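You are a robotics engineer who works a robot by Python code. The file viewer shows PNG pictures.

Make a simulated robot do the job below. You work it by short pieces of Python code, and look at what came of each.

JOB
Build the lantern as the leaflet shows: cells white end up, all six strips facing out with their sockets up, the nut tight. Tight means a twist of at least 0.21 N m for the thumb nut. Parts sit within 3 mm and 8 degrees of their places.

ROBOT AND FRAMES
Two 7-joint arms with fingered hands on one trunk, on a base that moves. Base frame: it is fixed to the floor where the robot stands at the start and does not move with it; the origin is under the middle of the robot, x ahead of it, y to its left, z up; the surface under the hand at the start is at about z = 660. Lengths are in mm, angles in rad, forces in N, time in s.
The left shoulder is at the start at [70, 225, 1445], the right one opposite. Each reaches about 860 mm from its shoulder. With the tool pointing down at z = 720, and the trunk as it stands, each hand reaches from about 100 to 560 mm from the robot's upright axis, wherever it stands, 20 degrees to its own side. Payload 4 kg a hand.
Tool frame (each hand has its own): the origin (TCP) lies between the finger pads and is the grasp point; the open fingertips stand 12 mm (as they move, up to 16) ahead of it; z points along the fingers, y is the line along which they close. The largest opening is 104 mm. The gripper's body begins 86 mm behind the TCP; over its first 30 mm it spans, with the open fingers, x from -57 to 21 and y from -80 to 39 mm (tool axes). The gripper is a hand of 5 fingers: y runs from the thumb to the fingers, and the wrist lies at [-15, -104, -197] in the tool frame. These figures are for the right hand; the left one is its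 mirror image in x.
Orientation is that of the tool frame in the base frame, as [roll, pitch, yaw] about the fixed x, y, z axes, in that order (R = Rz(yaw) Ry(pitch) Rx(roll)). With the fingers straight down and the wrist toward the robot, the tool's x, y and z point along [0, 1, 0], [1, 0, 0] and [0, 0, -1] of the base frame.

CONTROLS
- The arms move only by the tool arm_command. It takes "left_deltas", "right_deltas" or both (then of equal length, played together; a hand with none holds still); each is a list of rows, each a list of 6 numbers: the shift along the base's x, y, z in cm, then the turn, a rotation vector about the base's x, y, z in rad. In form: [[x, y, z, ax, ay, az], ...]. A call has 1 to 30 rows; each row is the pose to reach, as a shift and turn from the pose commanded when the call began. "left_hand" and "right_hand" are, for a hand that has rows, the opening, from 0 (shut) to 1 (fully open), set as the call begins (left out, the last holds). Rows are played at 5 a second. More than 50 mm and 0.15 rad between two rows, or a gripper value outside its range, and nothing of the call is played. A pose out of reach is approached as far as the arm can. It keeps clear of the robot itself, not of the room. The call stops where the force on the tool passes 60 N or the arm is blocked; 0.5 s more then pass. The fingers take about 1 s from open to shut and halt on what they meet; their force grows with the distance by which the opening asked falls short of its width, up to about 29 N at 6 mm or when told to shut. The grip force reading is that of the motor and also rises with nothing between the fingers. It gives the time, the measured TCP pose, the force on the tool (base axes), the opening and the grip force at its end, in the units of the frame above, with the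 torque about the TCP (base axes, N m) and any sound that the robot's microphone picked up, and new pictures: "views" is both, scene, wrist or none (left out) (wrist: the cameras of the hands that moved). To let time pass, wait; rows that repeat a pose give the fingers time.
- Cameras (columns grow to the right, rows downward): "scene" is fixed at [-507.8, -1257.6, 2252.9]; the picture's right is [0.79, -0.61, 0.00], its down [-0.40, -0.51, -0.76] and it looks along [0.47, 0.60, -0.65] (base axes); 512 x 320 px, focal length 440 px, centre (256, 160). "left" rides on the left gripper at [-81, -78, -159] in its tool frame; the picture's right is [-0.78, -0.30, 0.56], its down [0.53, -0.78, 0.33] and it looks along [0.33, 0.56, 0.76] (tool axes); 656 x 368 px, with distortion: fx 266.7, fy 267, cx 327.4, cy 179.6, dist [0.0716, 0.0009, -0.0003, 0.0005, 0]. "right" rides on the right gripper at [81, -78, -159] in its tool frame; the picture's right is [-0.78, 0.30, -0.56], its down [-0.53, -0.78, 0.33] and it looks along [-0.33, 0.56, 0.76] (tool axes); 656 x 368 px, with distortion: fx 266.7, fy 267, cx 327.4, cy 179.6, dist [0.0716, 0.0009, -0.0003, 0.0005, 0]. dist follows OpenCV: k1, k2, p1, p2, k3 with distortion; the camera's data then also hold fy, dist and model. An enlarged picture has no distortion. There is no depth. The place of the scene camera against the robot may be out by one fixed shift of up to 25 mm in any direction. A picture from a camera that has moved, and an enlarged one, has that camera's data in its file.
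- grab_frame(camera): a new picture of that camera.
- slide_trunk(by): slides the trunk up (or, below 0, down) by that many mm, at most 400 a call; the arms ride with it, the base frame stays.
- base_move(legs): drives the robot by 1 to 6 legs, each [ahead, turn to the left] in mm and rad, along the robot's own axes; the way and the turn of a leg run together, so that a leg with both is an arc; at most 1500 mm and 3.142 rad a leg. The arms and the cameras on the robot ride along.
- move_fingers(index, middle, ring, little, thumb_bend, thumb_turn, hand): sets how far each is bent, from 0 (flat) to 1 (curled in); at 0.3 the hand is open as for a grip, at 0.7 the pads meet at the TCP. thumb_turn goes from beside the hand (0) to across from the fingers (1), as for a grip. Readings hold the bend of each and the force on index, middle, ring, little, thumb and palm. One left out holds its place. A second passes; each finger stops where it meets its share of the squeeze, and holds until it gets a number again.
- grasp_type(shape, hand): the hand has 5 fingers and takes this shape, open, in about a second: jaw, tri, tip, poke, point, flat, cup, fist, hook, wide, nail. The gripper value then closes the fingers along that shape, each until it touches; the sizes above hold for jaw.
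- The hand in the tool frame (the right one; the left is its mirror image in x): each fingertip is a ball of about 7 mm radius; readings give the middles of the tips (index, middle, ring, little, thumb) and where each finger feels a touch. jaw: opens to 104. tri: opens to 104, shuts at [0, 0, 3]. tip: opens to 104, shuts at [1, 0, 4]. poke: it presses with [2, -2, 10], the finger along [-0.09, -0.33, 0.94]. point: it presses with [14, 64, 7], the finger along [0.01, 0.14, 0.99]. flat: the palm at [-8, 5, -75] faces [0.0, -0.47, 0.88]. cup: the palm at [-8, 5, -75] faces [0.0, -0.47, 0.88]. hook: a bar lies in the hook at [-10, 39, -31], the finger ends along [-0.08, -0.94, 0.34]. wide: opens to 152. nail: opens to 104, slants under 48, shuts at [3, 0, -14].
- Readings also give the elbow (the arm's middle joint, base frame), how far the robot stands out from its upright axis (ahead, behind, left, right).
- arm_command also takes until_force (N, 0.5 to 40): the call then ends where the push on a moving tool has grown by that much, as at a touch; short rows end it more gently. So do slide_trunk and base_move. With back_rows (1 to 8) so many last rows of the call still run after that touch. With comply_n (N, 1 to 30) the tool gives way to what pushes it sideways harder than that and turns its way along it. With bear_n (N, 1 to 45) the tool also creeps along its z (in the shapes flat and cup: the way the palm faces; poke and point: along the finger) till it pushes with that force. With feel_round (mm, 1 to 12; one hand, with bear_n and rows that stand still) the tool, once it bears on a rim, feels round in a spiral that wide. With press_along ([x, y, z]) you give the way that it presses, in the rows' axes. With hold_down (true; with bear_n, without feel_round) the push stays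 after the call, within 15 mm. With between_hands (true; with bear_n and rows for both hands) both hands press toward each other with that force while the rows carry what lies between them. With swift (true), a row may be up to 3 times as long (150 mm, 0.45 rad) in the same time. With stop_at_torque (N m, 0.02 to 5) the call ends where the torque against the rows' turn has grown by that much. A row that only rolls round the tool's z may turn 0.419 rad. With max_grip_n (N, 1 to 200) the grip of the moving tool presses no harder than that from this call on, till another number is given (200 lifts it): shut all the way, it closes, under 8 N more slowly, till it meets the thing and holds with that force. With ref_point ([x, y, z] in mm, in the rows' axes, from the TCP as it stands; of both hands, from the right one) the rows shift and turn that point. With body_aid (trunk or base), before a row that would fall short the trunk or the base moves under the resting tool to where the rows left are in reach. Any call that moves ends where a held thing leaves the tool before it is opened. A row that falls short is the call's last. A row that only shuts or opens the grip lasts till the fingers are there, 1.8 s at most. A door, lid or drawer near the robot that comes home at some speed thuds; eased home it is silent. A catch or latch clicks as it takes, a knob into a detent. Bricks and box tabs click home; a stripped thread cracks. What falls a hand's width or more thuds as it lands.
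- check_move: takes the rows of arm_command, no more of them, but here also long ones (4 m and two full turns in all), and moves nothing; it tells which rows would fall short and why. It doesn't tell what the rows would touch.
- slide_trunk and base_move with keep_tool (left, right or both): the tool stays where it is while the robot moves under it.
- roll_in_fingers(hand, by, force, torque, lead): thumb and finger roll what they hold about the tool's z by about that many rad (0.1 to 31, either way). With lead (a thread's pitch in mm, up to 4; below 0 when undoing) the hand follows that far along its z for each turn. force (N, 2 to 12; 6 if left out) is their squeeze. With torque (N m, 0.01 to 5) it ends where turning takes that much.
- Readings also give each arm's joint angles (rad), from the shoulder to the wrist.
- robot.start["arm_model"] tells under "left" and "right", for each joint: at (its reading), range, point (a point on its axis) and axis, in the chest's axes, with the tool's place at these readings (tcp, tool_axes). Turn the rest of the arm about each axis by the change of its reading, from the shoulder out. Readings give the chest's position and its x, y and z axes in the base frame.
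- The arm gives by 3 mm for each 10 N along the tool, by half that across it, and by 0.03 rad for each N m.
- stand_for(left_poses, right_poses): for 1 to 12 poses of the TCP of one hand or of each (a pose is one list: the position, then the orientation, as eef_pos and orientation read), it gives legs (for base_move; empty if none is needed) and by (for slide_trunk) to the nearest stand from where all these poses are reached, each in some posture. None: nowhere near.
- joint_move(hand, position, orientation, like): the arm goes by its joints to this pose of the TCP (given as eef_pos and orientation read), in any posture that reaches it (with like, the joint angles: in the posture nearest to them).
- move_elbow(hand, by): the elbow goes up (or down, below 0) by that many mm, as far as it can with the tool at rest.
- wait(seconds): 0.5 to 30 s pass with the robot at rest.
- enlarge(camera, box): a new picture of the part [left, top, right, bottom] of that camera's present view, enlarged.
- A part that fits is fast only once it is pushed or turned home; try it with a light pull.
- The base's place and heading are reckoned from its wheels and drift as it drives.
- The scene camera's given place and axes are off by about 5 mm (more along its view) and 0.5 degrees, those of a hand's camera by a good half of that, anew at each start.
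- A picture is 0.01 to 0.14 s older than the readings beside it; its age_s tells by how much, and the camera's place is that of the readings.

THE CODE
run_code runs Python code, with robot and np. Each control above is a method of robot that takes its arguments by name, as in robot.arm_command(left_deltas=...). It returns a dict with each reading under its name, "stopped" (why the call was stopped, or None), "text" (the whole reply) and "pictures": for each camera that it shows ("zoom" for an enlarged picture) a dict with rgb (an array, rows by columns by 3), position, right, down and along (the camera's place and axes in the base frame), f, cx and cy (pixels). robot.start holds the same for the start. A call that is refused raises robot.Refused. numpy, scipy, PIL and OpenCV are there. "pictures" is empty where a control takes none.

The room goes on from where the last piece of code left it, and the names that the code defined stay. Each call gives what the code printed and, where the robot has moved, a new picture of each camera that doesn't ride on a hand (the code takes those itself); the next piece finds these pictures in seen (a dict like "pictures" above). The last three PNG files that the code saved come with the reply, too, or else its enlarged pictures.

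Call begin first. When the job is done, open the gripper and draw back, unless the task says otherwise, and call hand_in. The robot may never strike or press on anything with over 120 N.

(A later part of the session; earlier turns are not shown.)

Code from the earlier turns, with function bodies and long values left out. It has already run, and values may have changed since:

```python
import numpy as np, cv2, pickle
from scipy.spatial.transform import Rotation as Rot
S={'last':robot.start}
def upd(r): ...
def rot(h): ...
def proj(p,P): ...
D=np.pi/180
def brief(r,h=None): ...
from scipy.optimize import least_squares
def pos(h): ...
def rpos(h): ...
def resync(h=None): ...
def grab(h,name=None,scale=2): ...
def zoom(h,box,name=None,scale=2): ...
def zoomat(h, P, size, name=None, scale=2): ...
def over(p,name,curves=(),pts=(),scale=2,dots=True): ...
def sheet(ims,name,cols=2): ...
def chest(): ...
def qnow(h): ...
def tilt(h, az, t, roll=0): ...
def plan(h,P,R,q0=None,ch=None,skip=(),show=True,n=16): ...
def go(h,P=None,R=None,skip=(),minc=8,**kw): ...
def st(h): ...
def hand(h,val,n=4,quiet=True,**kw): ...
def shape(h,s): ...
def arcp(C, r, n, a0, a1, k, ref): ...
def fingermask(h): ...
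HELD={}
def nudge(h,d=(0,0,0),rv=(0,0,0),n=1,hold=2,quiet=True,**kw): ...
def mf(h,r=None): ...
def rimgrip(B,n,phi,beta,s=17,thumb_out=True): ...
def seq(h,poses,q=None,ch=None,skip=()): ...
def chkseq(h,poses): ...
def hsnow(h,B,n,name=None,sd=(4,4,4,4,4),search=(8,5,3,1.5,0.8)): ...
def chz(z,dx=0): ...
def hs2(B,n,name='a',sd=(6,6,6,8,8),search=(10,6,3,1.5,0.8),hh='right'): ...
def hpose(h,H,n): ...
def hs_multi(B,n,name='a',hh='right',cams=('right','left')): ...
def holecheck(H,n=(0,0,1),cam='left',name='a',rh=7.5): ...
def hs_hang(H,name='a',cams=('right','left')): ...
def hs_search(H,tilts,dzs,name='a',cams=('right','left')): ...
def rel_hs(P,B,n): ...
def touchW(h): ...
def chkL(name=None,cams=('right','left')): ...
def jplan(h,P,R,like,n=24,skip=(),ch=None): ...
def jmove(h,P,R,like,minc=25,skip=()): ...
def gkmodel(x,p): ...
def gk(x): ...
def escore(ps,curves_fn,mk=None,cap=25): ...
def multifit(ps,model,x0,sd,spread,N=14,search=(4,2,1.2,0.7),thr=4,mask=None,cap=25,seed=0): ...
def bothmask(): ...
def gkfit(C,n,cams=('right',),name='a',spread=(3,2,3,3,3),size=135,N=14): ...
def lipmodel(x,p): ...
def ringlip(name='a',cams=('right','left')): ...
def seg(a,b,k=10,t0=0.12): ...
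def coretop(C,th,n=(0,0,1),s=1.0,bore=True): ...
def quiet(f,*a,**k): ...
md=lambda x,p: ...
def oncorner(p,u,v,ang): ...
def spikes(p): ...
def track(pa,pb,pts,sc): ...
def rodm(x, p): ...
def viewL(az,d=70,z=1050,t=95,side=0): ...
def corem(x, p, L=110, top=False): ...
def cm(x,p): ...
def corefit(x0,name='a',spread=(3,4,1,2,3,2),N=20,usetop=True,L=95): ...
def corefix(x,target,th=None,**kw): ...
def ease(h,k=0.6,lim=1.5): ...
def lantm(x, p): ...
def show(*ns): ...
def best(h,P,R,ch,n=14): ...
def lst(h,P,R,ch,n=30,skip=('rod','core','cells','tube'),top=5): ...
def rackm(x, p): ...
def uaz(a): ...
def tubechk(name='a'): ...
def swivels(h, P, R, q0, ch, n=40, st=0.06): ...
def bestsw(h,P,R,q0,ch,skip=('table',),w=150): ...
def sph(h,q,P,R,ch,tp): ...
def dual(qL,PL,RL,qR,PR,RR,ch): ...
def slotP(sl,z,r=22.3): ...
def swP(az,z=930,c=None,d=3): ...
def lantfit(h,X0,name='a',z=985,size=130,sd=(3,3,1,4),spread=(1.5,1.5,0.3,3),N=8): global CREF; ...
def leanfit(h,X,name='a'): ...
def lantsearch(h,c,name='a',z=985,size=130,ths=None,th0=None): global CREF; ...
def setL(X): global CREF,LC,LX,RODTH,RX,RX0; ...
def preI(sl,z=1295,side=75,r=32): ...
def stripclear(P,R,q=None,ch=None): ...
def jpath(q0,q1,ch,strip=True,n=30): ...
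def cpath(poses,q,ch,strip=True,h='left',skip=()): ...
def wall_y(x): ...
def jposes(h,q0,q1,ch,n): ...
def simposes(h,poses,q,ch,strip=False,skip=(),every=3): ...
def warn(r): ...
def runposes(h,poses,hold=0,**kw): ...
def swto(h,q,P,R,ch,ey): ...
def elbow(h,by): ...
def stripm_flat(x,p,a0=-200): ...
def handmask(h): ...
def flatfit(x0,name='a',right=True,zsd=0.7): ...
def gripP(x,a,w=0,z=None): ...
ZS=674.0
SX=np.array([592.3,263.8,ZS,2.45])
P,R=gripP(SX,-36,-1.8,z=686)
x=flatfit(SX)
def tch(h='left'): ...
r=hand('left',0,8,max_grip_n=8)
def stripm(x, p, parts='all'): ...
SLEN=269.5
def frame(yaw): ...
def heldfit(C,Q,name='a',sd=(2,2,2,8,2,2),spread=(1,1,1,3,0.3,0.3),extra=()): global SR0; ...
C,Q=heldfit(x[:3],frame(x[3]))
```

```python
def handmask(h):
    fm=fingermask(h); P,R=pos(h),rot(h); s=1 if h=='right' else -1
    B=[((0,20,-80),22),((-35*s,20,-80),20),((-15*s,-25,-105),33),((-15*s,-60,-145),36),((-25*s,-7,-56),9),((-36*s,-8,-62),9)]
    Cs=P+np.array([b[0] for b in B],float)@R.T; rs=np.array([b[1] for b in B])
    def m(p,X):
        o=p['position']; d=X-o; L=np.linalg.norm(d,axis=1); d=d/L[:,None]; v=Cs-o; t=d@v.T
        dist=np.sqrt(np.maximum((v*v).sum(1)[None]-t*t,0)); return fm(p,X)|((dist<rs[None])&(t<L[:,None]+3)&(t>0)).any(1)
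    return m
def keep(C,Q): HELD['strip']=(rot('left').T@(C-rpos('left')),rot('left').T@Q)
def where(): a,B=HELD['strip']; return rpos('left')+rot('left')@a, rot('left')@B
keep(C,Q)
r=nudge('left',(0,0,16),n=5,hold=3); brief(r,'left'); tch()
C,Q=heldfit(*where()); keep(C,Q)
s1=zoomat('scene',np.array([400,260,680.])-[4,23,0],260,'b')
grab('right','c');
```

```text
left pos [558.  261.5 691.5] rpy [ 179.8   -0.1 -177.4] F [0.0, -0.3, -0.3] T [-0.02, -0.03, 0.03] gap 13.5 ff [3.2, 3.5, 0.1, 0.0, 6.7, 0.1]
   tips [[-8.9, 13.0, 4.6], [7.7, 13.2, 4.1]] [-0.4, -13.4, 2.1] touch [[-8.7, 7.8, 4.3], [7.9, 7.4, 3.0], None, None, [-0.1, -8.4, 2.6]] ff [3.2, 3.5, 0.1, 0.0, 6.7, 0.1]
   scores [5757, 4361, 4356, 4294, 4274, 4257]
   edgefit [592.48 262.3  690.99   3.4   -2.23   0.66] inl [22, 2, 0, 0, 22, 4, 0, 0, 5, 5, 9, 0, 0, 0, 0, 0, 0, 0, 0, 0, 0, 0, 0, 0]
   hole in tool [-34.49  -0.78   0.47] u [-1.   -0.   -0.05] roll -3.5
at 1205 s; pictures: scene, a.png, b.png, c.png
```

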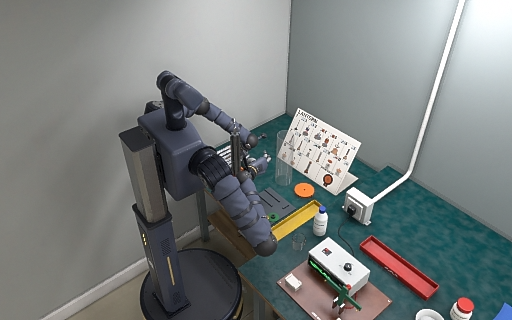

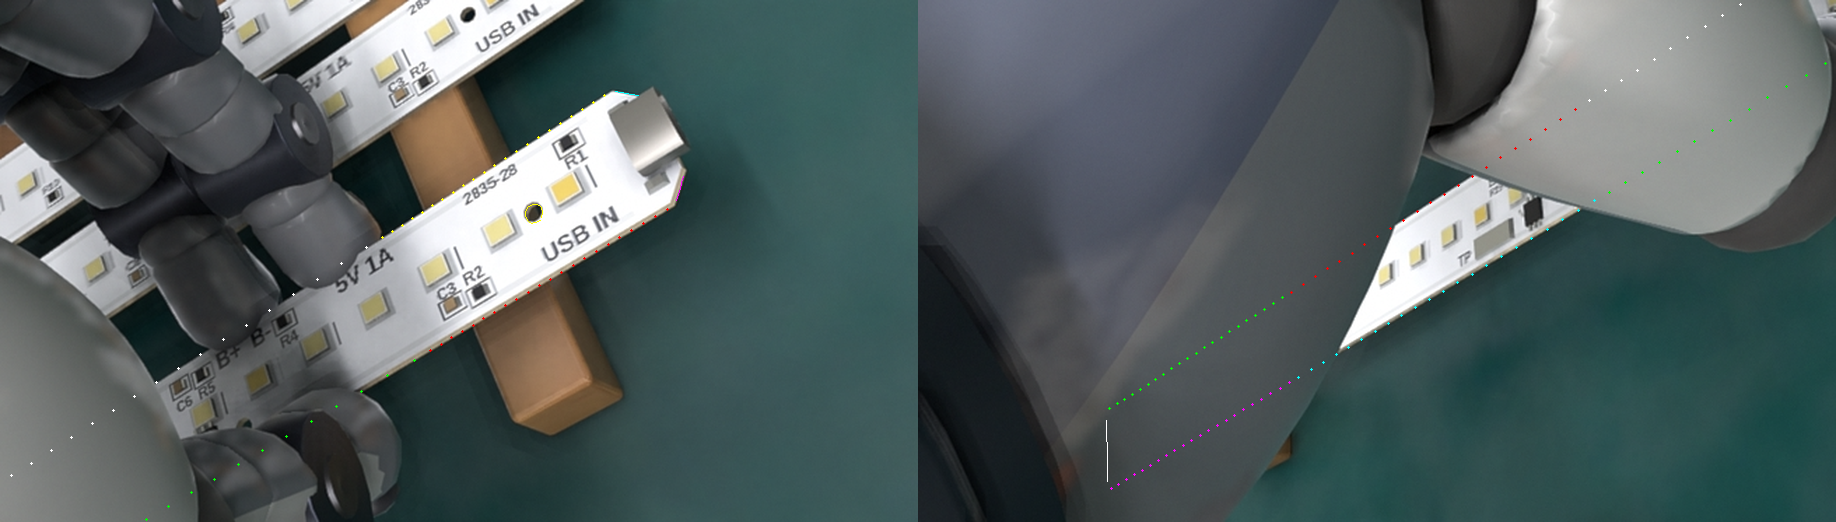

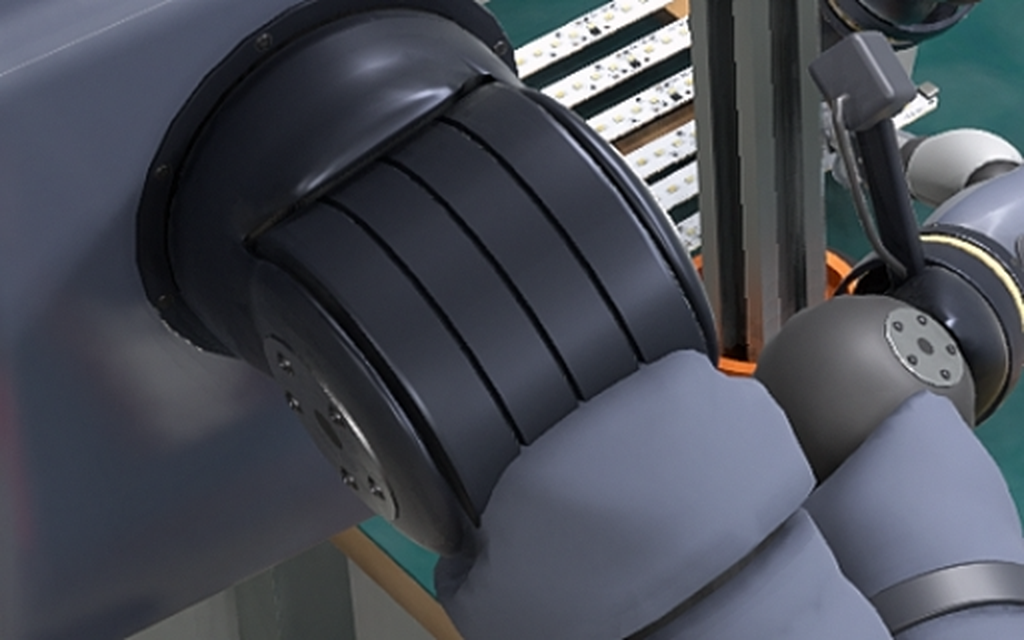

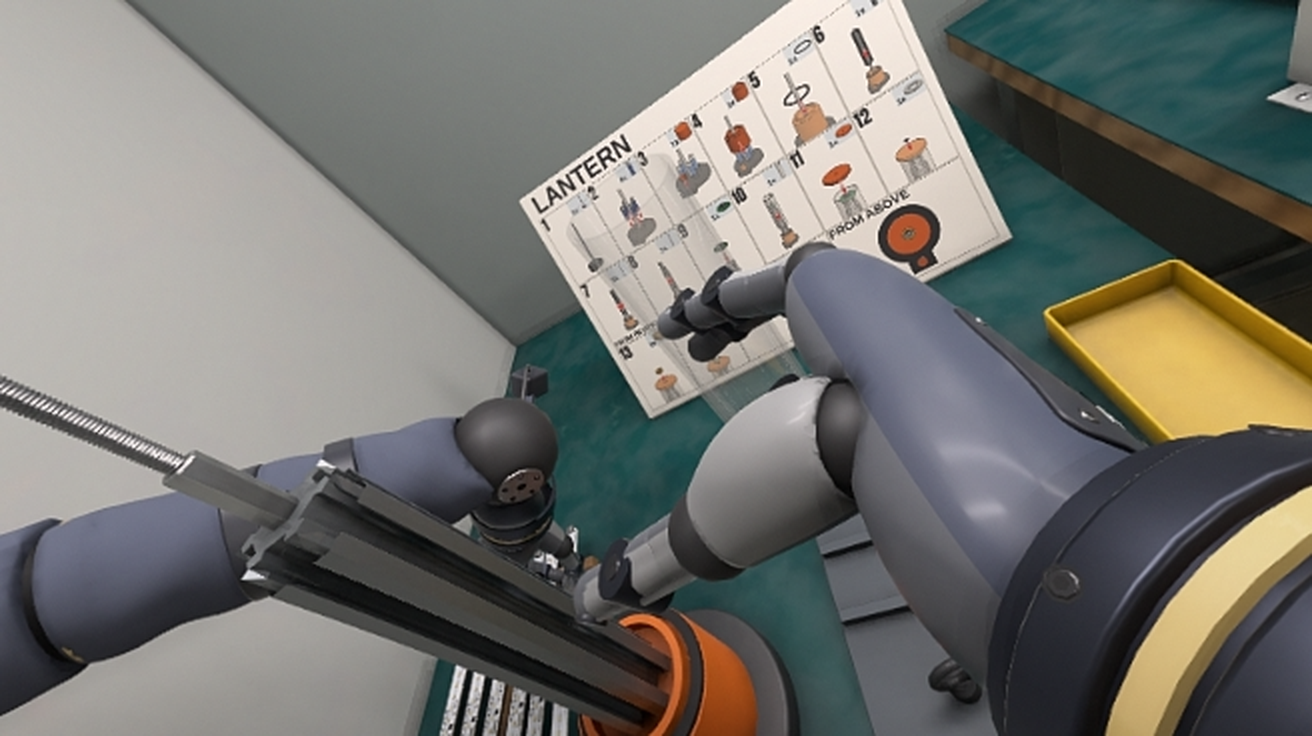

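```python
def heldfit(C,Q,name='a',sd=(2,2,2,8,3,2),spread=(1,1,1,3,0.6,0.3),extra=()):
    global SR0; SR0=Q; u=Q[:,0]; hl=HELD['strip'][0][0] if 'strip' in HELD else -35
    ps=[zoomat('left',C-u*max(0,(-hl-10)/2),65),zoomat('left',C+u*(hl-105),70)]+list(extra)
    fm=fingermask('left'); hm=handmask('right')
    def mk(p,X):
        if p is ps[0]: return fm(p,X)
        if p is ps[1]:
            a=(X-rpos('left'))@rot('left')[:,0]; return (a<70)|(a>150)
        return hm(p,X)
    x=multifit(ps,stripm,[*C,0,0,0],sd,spread,N=8,search=(2,1,0.6),thr=25,mask=mk,cap=80)
    if name: sheet([over(p,None,stripm(x,p),scale=1.4) for p in ps],name)
    Q=Rot.from_rotvec(x[3:6]*D).as_matrix()@SR0; R=rot('left'); Qt=R.T@Q
    print('   hole in tool',R.T@(x[:3]-rpos('left')),'yaw %.1f pitch %.1f roll %.1f'%tuple(np.degrees(np.arcsin([Qt[1,0],Qt[2,0],Qt[2,1]]))),'foot',x[:3]-Q[:,0]*SLEN); return x[:3],Q
C,Q=heldfit(*where(),name=None); keep(C,Q)
r=hand('left',0,4,max_grip_n=14); tch()
C,Q=heldfit(*where(),name=None); keep(C,Q)
r=nudge('left',(0,0,15),n=5,hold=3); brief(r,'left'); tch()
C,Q=heldfit(*where()); keep(C,Q)
```

```text
scores [7720, 7676, 7669, 7411, 7392, 6104]
   edgefit [592.64 262.05 691.54  -0.41  -0.34  -0.2 ] inl [22, 2, 0, 0, 22, 4, 0, 0, 5, 5, 10, 0, 0, 0, 17, 0, 0, 0, 6, 0, 0, 0, 0, 0]
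   hole in tool [-34.63  -1.02  -0.08] yaw -0.3 pitch -3.2 roll -3.1 foot [323.77 251.13 676.74]
   tips [[-8.7, 12.8, 4.0], [9.1, 12.6, 2.4]] [-0.4, -13.4, 2.1] touch [[-8.8, 8.5, 3.1], [8.6, 7.9, 2.6], None, None, [0.3, -8.5, 2.8]] ff [5.7, 6.0, 0.0, 0.1, 11.9, 0.1]
   scores [7634, 7626, 6459, 5518, 4810, 3623]
   edgefit [592.56 262.44 692.83   2.43  -2.63   0.45] inl [22, 2, 0, 0, 22, 3, 0, 0, 5, 5, 10, 0, 0, 0, 11, 0, 0, 0, 9, 0, 0, 0, 0, 0]
   hole in tool [-34.67  -0.63  -1.57] yaw 0.0 pitch -5.9 roll -5.4 foot [324.75 250.32 665.2 ]
left pos [555.1 261.5 706.1] rpy [ 179.8   -0.1 -177.4] F [-0.2, -0.2, 0.8] T [0.01, 0.0, 0.02] gap 0.1 ff [0.2, 0.0, 0.0, 0.1, 0.0, 0.0]
   tips [[-8.2, 3.7, 5.2], [9.1, 3.2, 2.8]] [0.0, -2.4, 1.8] touch None ff [0.2, 0.0, 0.0, 0.1, 0.0, 0.0]
   scores [2682, 2400, 2143, 806, 741, 684]
   edgefit [591.94 264.4  709.41   5.84   1.04   0.47] inl [0, 0, 0, 0, 22, 0, 0, 0, 2, 0, 0, 0, 0, 0, 7, 0, 0, 0, 0, 0, 0, 0, 0, 0]
   hole in tool [-36.93   1.23  -3.34] yaw -0.1 pitch -5.2 roll -11.3 foot [323.76 252.71 685.45]
at 1208 s; pictures: scene, a.png
```

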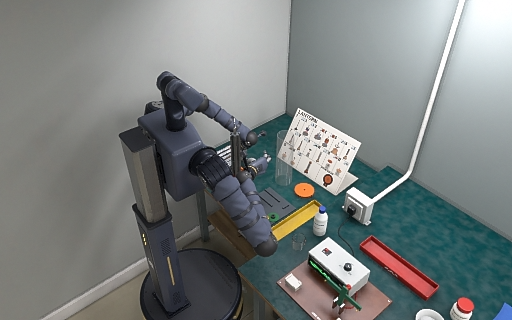

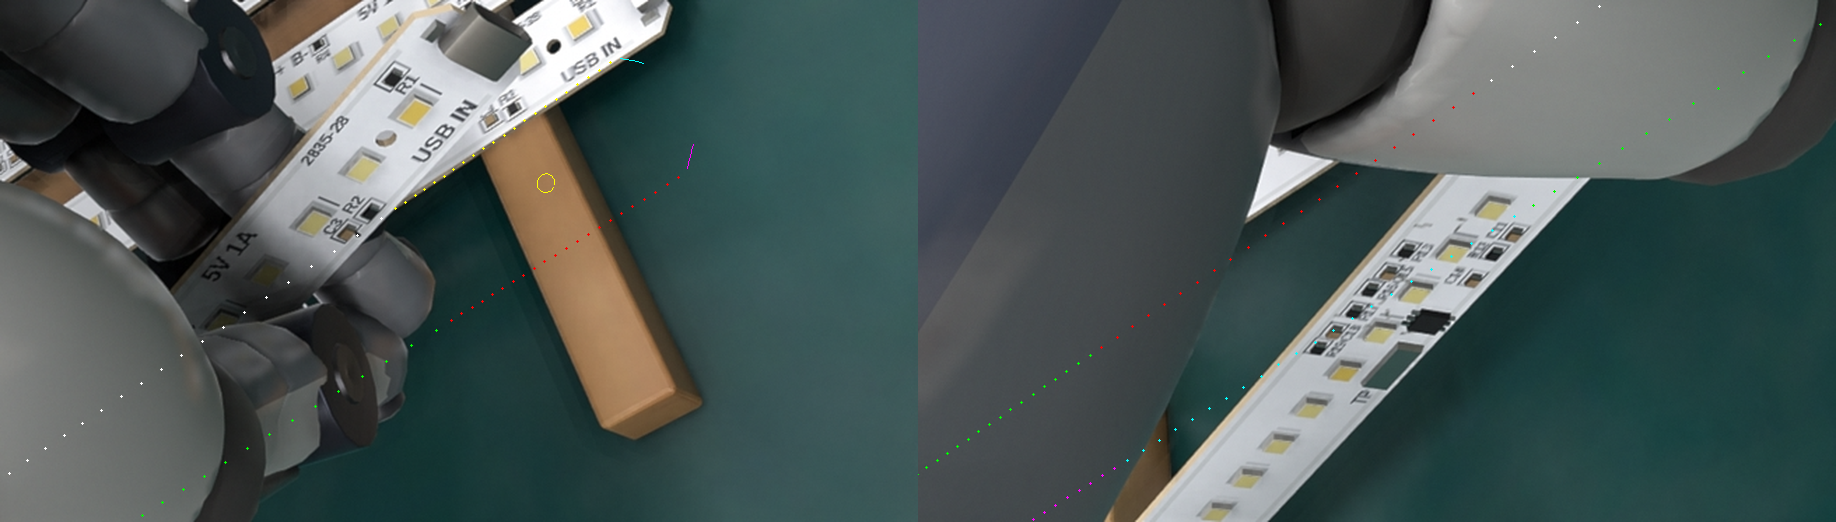

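```python
print(r['text'][-400:])
pl=grab('left','a'); pr=zoomat('right',np.array([420,230,690.]),330,'b'); s1=zoomat('scene',np.array([420,230,680.])-[4,23,0],360,'c')
```

```text
0.75, -1.007, 2.419, -0.342, -0.871, 2.316]
right_elbow: [165.9, -438.9, 949.1]
left joints allow a turn about the tool's z of: [6.283, -0.873]
trunk travel left (down, up): [-689.0, 251.0]
robot x, y, heading: [31.8, 1.4, -0.009]
stands out: [565.0, 270.0, 438.0, 514.0]
chest position: [30.3, 0.9, 1192.3]
chest axes: [[1.0, -0.009, -0.0001], [0.009, 1.0, 0.0], [0.0001, 0.0, 1.0]]
stops so far: 1
Traceback (most recent call last):
  File "code286", line 2, in <module>
    pl=grab('left','a'); pr=zoomat('right',np.array([420,230,690.]),330,'b'); s1=zoomat('scene',np.array([420,230,680.])-[4,23,0],360,'c')
                            ~~~~~~^^^^^^^^^^^^^^^^^^^^^^^^^^^^^^^^^^^^^^^^^^
ValueError: out of view 287.95603525048386 375.99615418483154
at 1208 s; pictures: a.png
```

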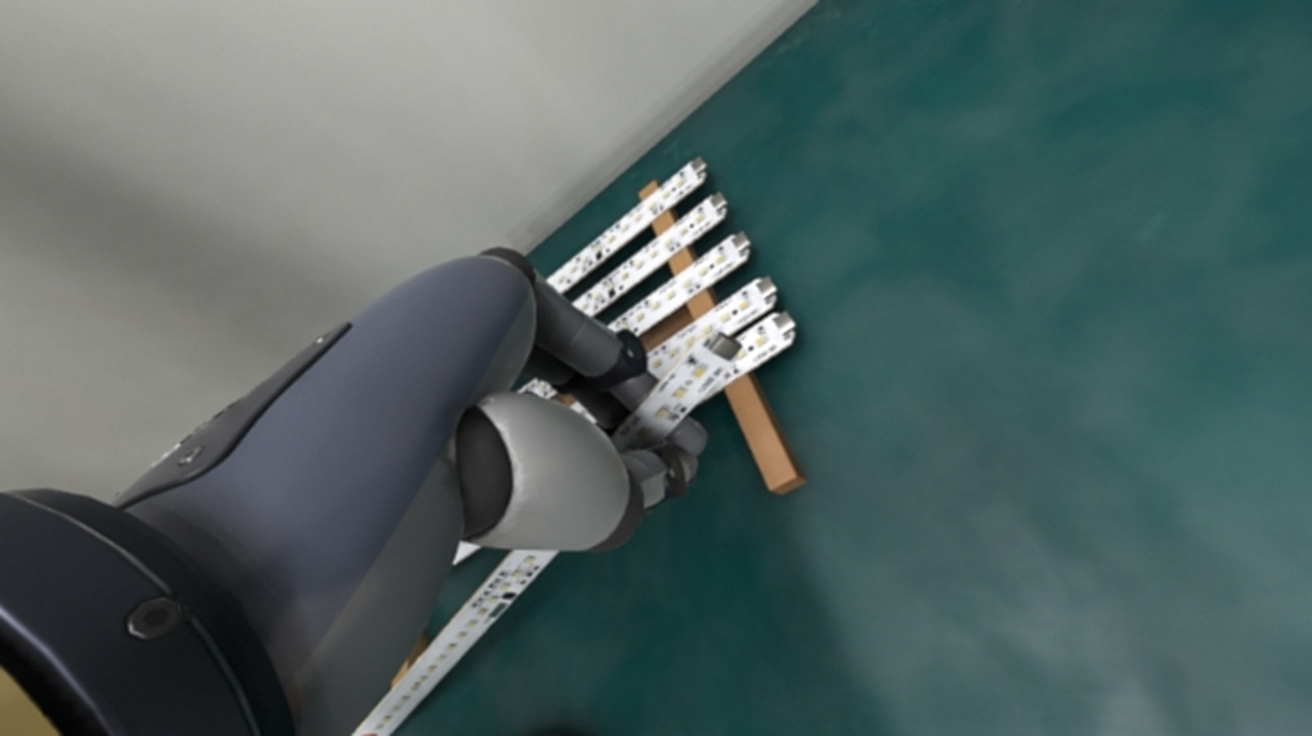

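```python
q,o,e=plan('right',[370,30,880],tilt('right',85,45))
print(dual(qnow('left'),pos('left'),rot('left'),q,np.array([370,30,880.]),tilt('right',85,45),chest()))
go('right',[370,30,880],tilt('right',85,45),minc=25)
pr=grab('right','b'); pl1=zoom('left',[290,150,400,260],'a'); pl2=zoom('left',[150,260,330,368],'c')
```

```text
plan right [370  30 880] q [ 0.41  0.65 -1.29  2.41 -0.11 -1.15  1.89] elb [ 212. -411.  944.] err 0.000 marg 0.08 {'core': 57}
137.8031482048337
right pos [369.1  31.5 877.8] rpy [-179.7  -45.    84.8] F [0.6, 0.6, 0.5] T [0.0, 0.01, -0.01] gap 94.1 ff [0.0, 0.1, 0.0, 0.0, 0.1, 0.0]
    elbow [210.9, -412.7, 943.5] pred [ 211. -413.  946.] q [ 0.4   0.65 -1.29  2.4  -0.12 -1.15  1.89] {}
at 1210 s; pictures: scene, b.png, a.png, c.png
```

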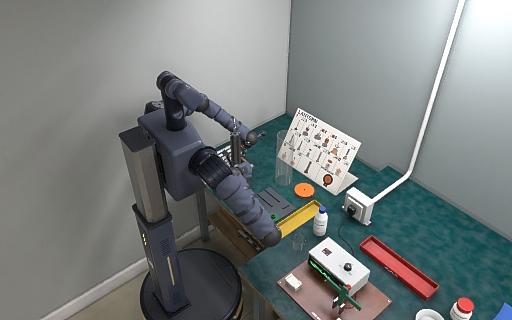

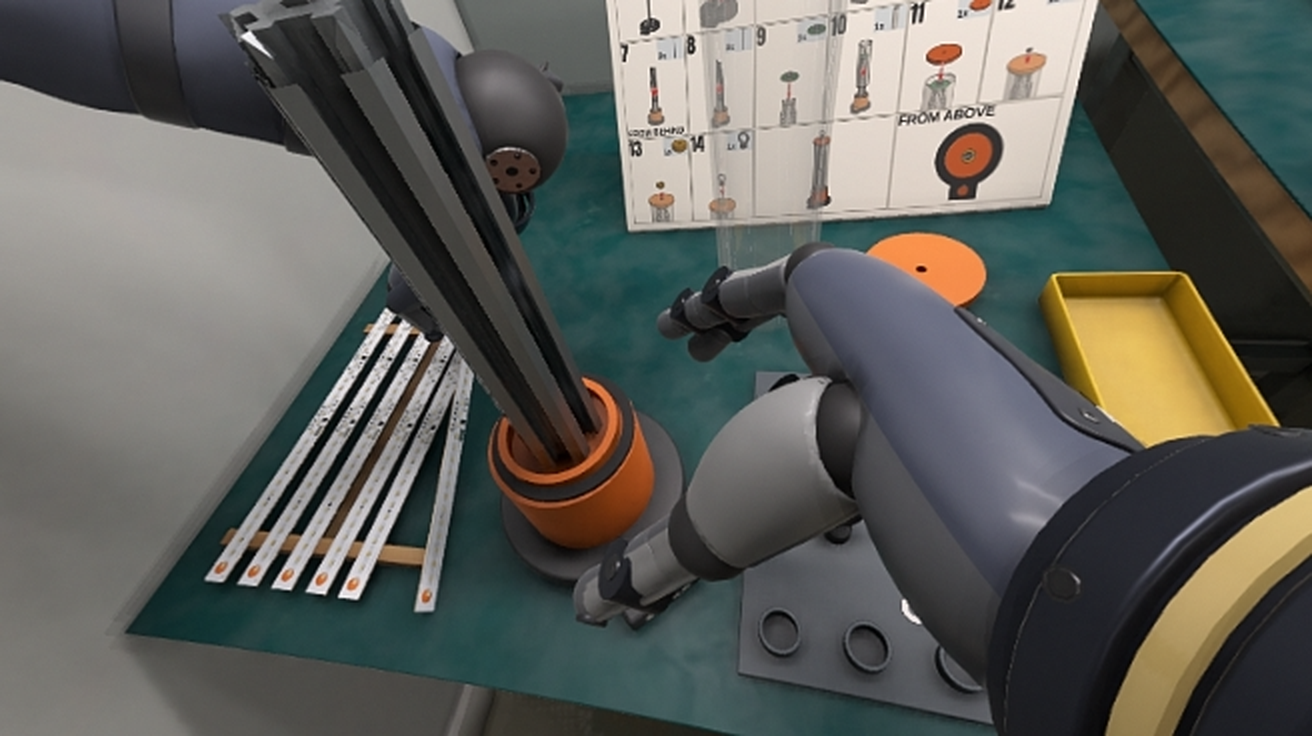

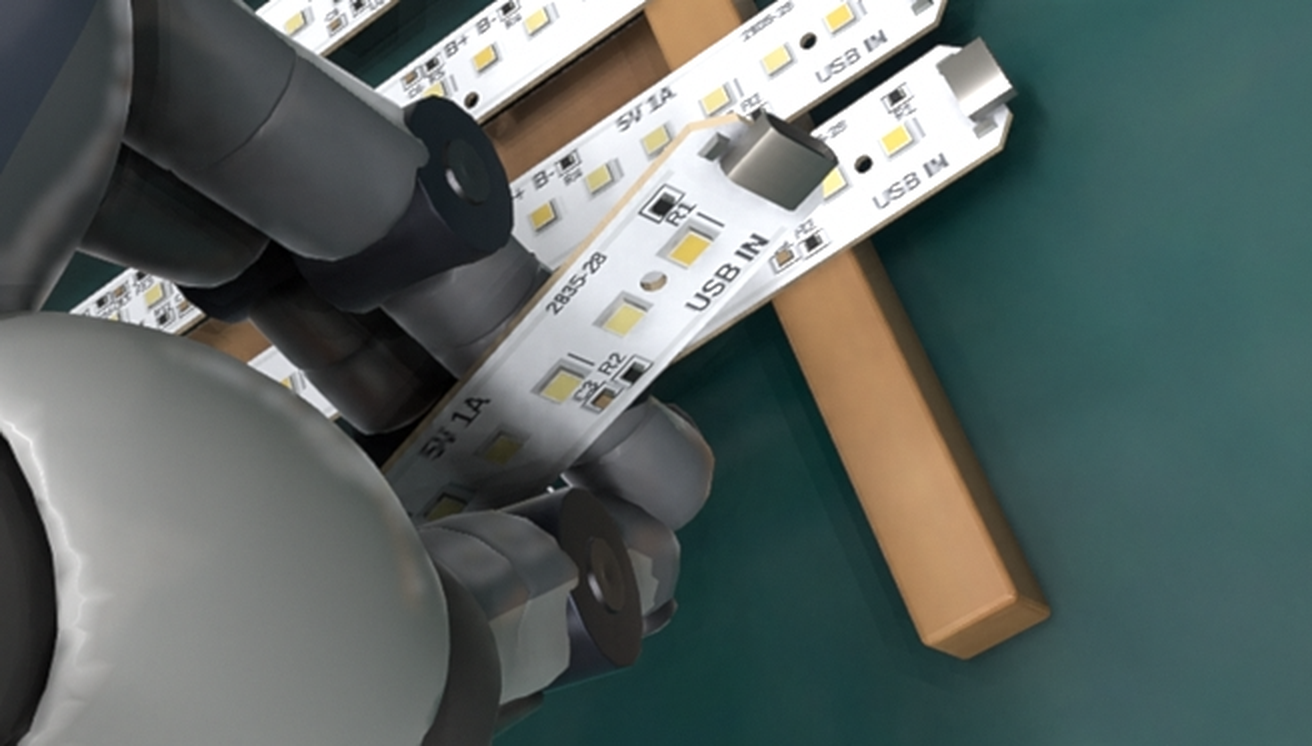

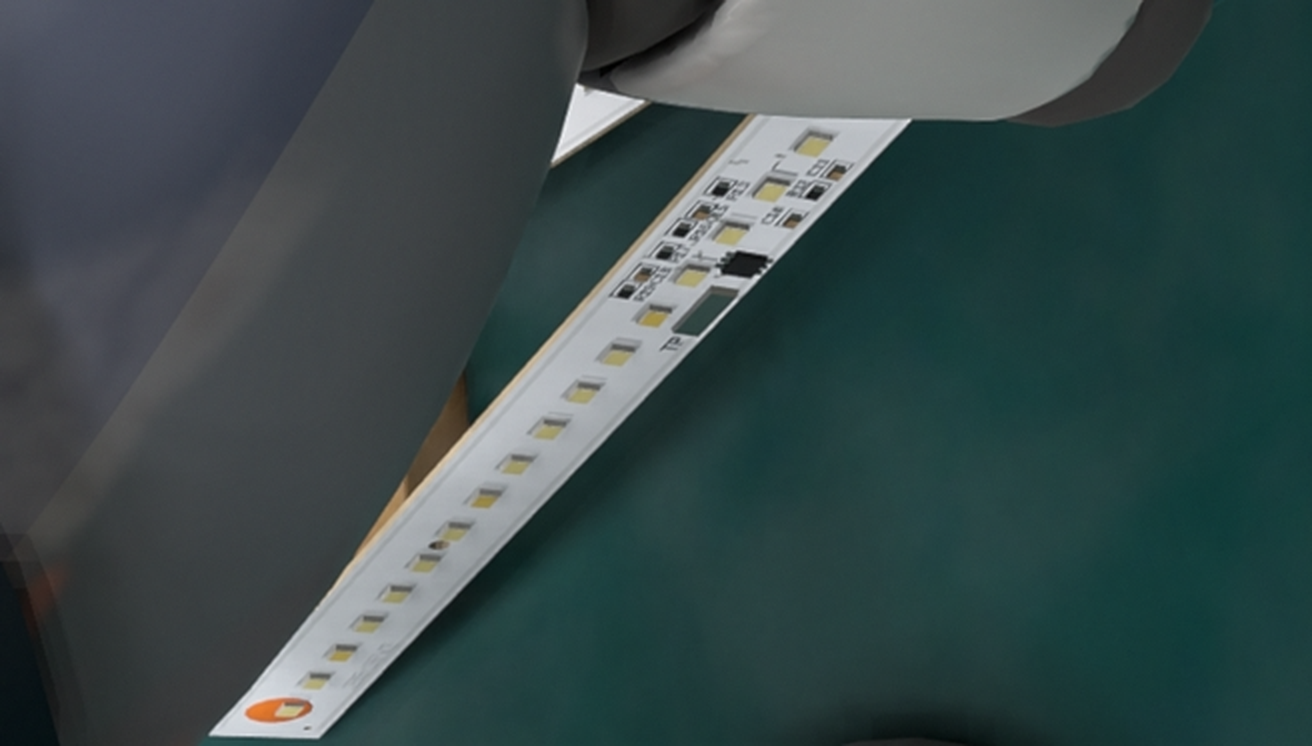

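```python
pr1=zoom('right',[150,230,260,320],'b')
# pose from marked points in the two left-camera enlargements
obs=[(pl1,(653,281),(0,0,0)),(pl1,(684,133),(15.3,8,0)),(pl2,(212,736),(-269.5,8,0)),(pl2,(320,738),(-269.5,-8,0))]
def res(x):
    Q=Rot.from_euler('ZYX',x[3:6],degrees=True).as_matrix(); o=[]
    for p,uv,l in obs: o+=list(proj(p,x[:3]+Q@np.array(l))-np.array(uv)/2)
    return o
f=least_squares(res,[590,262,720,8,-10,45]); print(f.x,np.round(f.fun,1))
Q=Rot.from_euler('ZYX',f.x[3:6],degrees=True).as_matrix(); C=f.x[:3]; print('foot',C-Q[:,0]*SLEN)
SR0=Q; x=multifit([pl1,pl2,pr1],stripm,[*C,0,0,0],[5,5,5,10,3,3],[1,1,1,3,.5,.5],N=8,search=(2,1,0.6),thr=25,cap=80)
sheet([over(p,None,stripm(x,p),scale=1.4) for p in (pl1,pl2,pr1)],'a')
Q=Rot.from_rotvec(x[3:6]*D).as_matrix()@SR0; C=x[:3]; print(C,Rot.from_matrix(Q).as_euler('ZYX',degrees=True),'foot',C-Q[:,0]*SLEN,'at hand',rot('left').T@(C-Q[:,0]*36-rpos('left')))
```

```text
[579.62 272.78 723.33  10.72 -12.62  73.99] [-1.9 -0.3  1.6  0.2 -0.7 -0.5  0.9  0.6]
foot [321.23 223.85 664.45]
   scores [16691, 15747, 15701, 15656, 9305, 8576]
   edgefit [577.32 276.68 716.74  -7.56  -0.18  -1.01] inl [21, 2, 0, 0, 22, 2, 0, 0, 3, 2, 10, 0, 0, 3, 22, 21, 0, 0, 7, 6, 0, 0, 0, 2, 0, 0, 3, 1, 0, 0, 12, 19, 0, 0, 0, 0]
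[577.32 276.68 716.74] [ 11.3  -11.35  66.37] foot [318.21 224.92 663.71] at hand [12.01  8.83 -3.61]
at 1210 s; pictures: b.png, a.png
```

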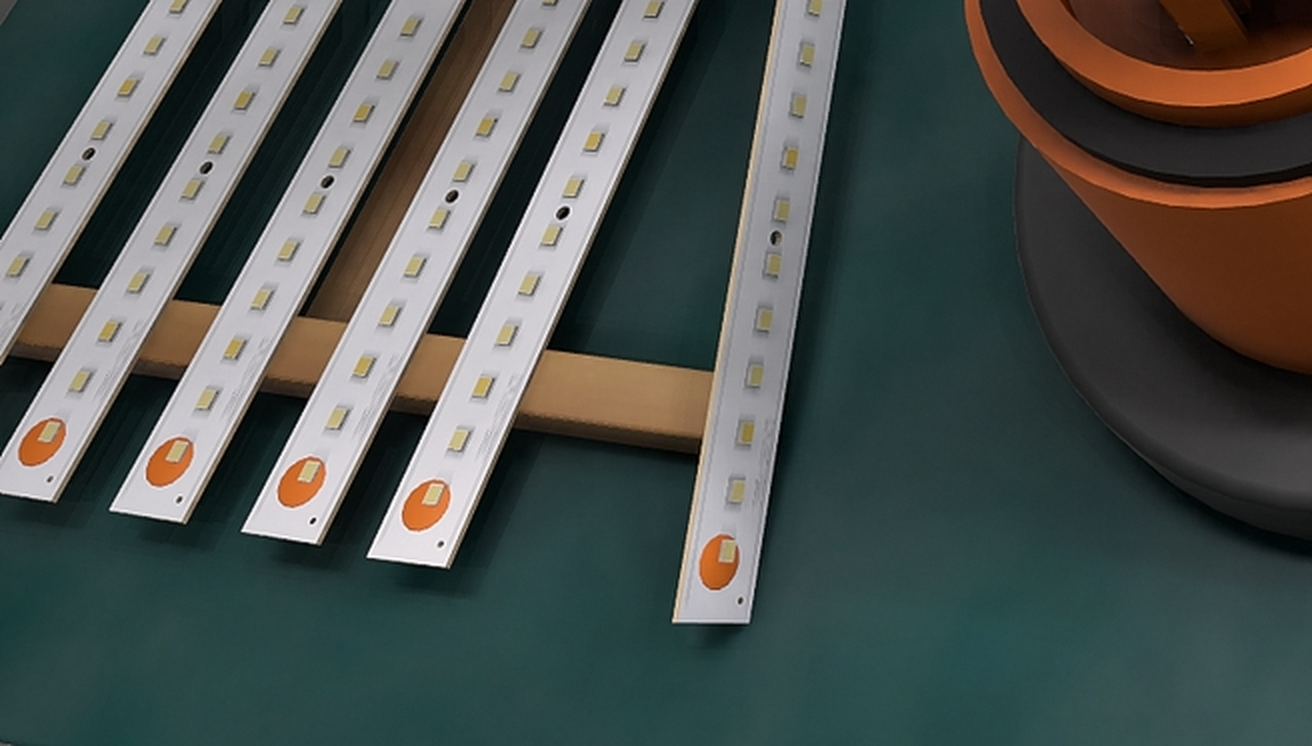

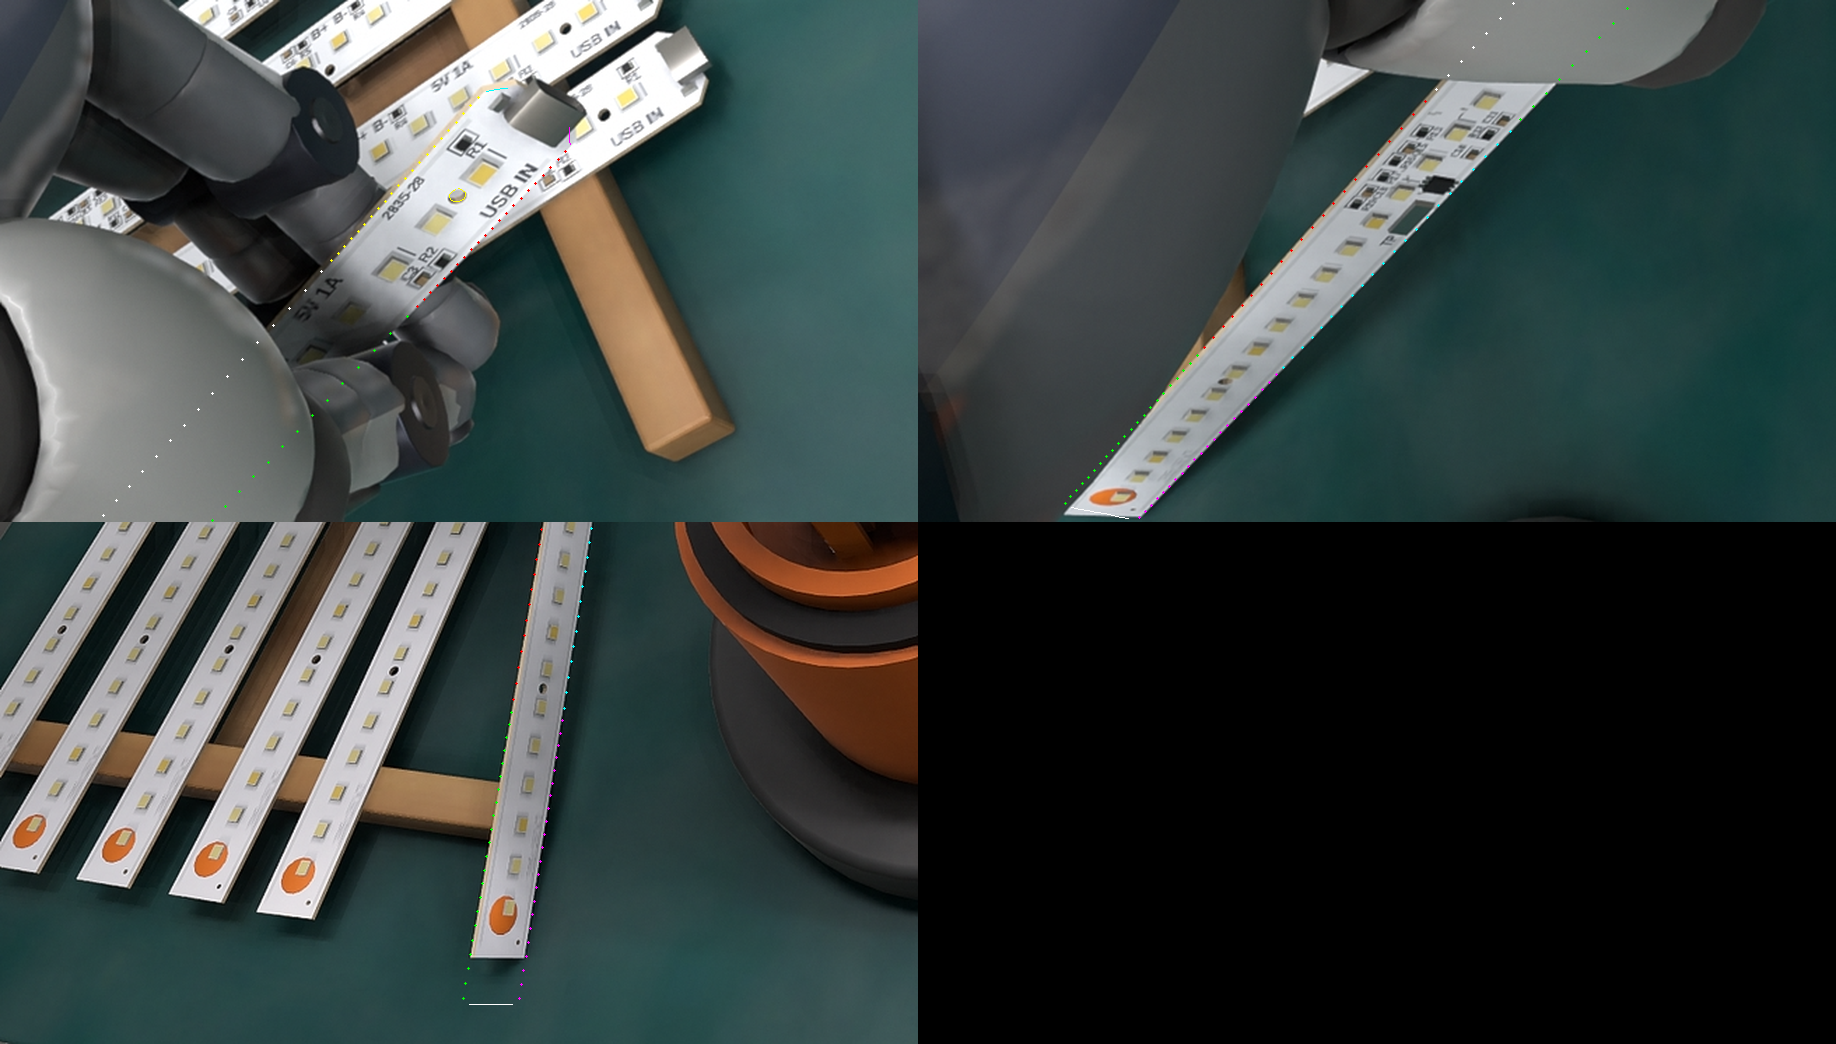

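```python
obs=[(pl1,(653,281),(0,0,0)),(pl1,(690,135),(15.3,8,0)),(pl2,(212,736),(-1,8,0)),(pl2,(320,738),(-1,-8,0)),(pr1,(676,622),(-1,8,0)),(pr1,(750,622),(-1,-8,0)),(pl2,(439,545),(-2,0,0)),(pr1,(775,238),(-2,0,0))]
def res(x):
    Q=Rot.from_euler('ZYX',x[3:6],degrees=True).as_matrix(); o=[]
    for p,uv,l in obs:
        l=np.array(l,float)
        if l[0]==-1: l[0]=-x[6]
        if l[0]==-2: l[0]=-x[7]
        o+=list((proj(p,x[:3]+Q@l)-np.array(uv)/2)*np.linalg.norm(x[:3]+Q@l-p['position'])/p['f'])
    return o+[(x[6]-269.5)/5]
f=least_squares(res,[580,272,723,10,-12,65,269.5,200]); print(f.x,np.round(f.fun,1))
Q=Rot.from_euler('ZYX',f.x[3:6],degrees=True).as_matrix(); C=f.x[:3]; print('foot',C-Q[:,0]*f.x[6])
for a in (0,-20,-30,-40): print(a,rot('left').T@(C+Q[:,0]*a-rpos('left')))
print(rot('left').T@Q)
shape('right','nail')
for v in (0.4,0.25,0.15,0.0):
    r=hand('right',v,5); print(v,r['right_finger_gap'],r['right_bend'],r['right_fingertips'])
r=hand('right',0.16,5); zoomat('right',pos('right'),90,'b')
```

```text
[582.53 268.4  730.03   9.95 -13.25  74.35 265.72 201.84] [-0.2  0.2  0.1 -0.4 -1.2 -0.9 -0.  -0.6  0.9  0.2  0.5  0.3 -0.1 -0.1  1.   0.1 -0.8]
foot [327.79 223.7  669.11]
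0 [-27.69   5.73 -24.03]
-20 [ -8.39   3.22 -19.44]
-30 [  1.26   1.97 -17.14]
-40 [ 10.91   0.72 -14.84]
[[-0.97  0.25 -0.06]
 [ 0.13  0.24 -0.96]
 [-0.23 -0.94 -0.27]]
0.4 42.6 [0.64, 0.93, 0.95, 0.96, 0.41, 1.0] [[0.4, 27.4, -13.7], [-9.3, -4.2, -46.8], [-25.0, -6.6, -54.7], [-35.8, -7.3, -60.9], [1.0, -29.5, -14.8]]
0.25 25.5 [0.71, 0.93, 0.95, 0.96, 0.5, 1.0] [[2.6, 19.6, -13.2], [-9.3, -4.2, -46.8], [-25.0, -6.6, -54.7], [-35.8, -7.3, -60.9], [2.3, -21.0, -15.4]]
0.15 15.6 [0.73, 0.93, 0.95, 0.96, 0.5, 1.0] [[3.3, 15.4, -13.9], [-9.3, -4.2, -46.8], [-25.1, -7.0, -55.0], [-36.8, -8.4, -61.6], [1.8, -16.0, -14.8]]
0.0 0.0 [0.77, 0.98, 1.0, 1.0, 0.51, 1.0] [[4.4, 3.0, -13.5], [-9.4, -4.8, -53.5], [-24.6, -6.6, -62.1], [-36.0, -7.5, -67.6], [2.7, -6.9, -14.4]]
at 1221 s; pictures: scene, b.png
```

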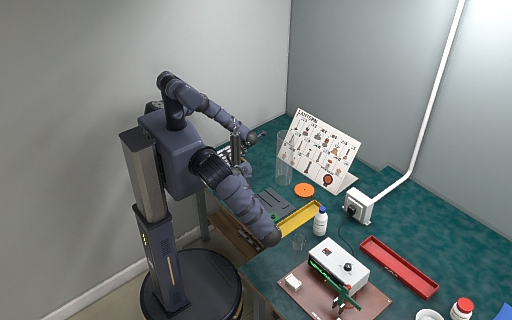

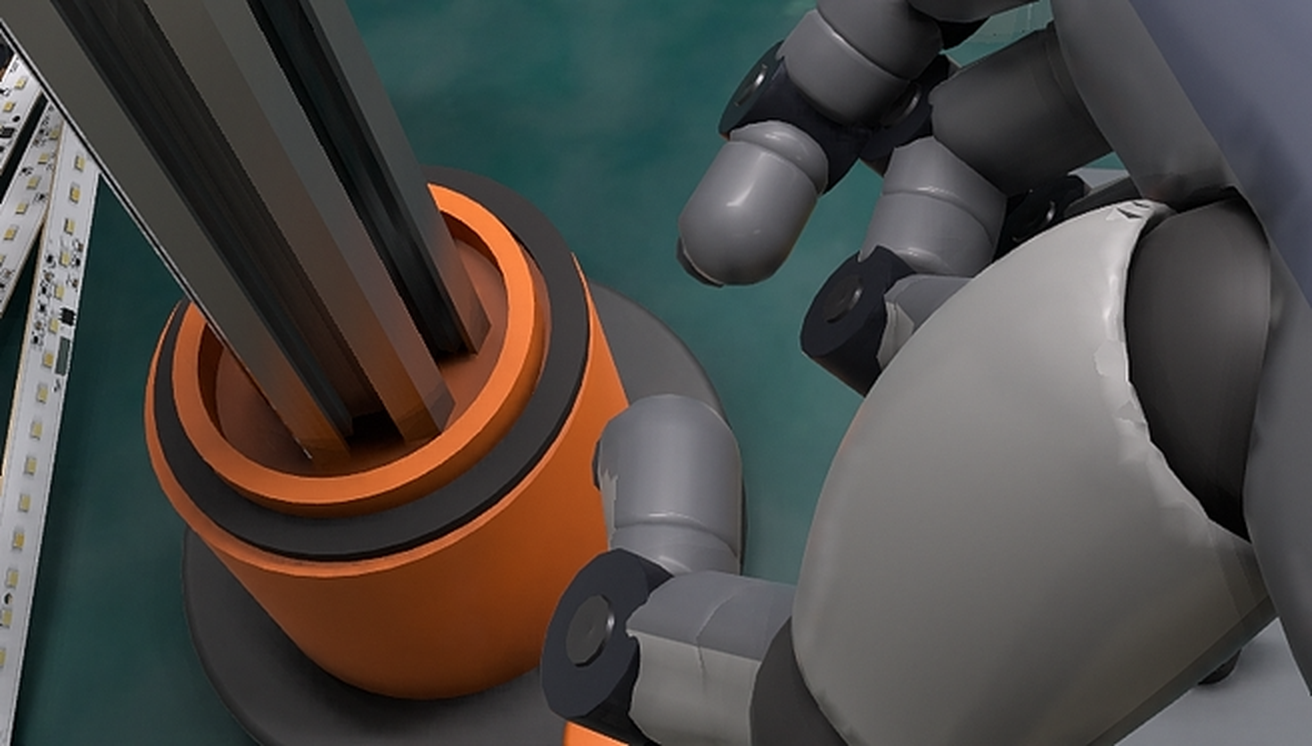

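```python
shape('right','tri'); hand('right',0.3,3)
def sfit(C,Q,name='a',foot=True,sd=(4,4,4,10,3,3),spread=(1,1,1,5,0.6,0.6),N=10,sz=65):
    global SR0; SR0=Q; u=Q[:,0]; a=(rpos('left')-C)@u
    ps=[zoomat('left',C+u*min(0,(a+12)/2),sz),zoomat('left',C+u*(a-115),80)]
    if foot:
        try: ps.append(zoomat('right',C-u*(SLEN-35),100))
        except ValueError as e: print(e)
    fm=fingermask('left'); hm=handmask('right')
    def mk(p,X):
        if p is ps[0]: return fm(p,X)
        if p is ps[1]:
            a=(X-rpos('left'))@rot('left')[:,0]; return (a<75)|(a>150)
        return hm(p,X)
    x=multifit(ps,stripm,[*C,0,0,0],sd,spread,N=N,search=(2.5,1.2,0.6),thr=20,mask=mk,cap=80)
    if name: sheet([over(p,None,stripm(x,p),scale=1.4) for p in ps],name)
    Q=Rot.from_rotvec(x[3:6]*D).as_matrix()@SR0; C=x[:3]; R=rot('left'); a=(rpos('left')-C)@Q[:,0]
    print('   hole',C,'ypr',Rot.from_matrix(Q).as_euler('ZYX',degrees=True).round(1),'foot',C-Q[:,0]*SLEN,'a %.1f'%a,'centre in tool',R.T@(C+Q[:,0]*a-rpos('left')),'u in tool',(R.T@Q[:,0]).round(3)); return C,Q
SLEN=266.0
resync('left'); print(pos('left'))
go('left',[555,262,686],tilt('left',9.5,-3),skip=('table',),minc=15,step=5,astep=0.03,hold=1)
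r=nudge('left',(0,0,-12),n=8,hold=0,until_force=1.5); print(r['stopped']); upd(robot.wait(seconds=0.5)); brief(S['last'],'left')
grab('left','a'); zoomat('left',pos('left')+[15,0,15],70,'b')
```

```text
[555.1 261.4 706.1]
left pos [555.5 260.2 686.2] rpy [-179.8   -3.1 -170.6] F [-0.2, 0.6, 0.0] T [-0.02, -0.03, -0.02] gap 0.1 ff [0.0, 0.1, 0.0, 0.0, 0.0, 0.0]
    elbow [384.9, 336.2, 1059.4] pred [ 385.  334. 1063.] q [ 1.15  0.41 -1.9   1.12  1.11 -1.56  2.65] {'core': 29}
None
left pos [556.9 260.7 674.7] rpy [-179.8   -3.  -170.7] F [0.8, 0.0, -0.9] T [0.04, 0.0, 0.01] gap 0.1 ff [0.0, 0.0, 0.0, 0.0, 0.0, 0.0]
at 1228 s; pictures: scene, a.png, b.png
```

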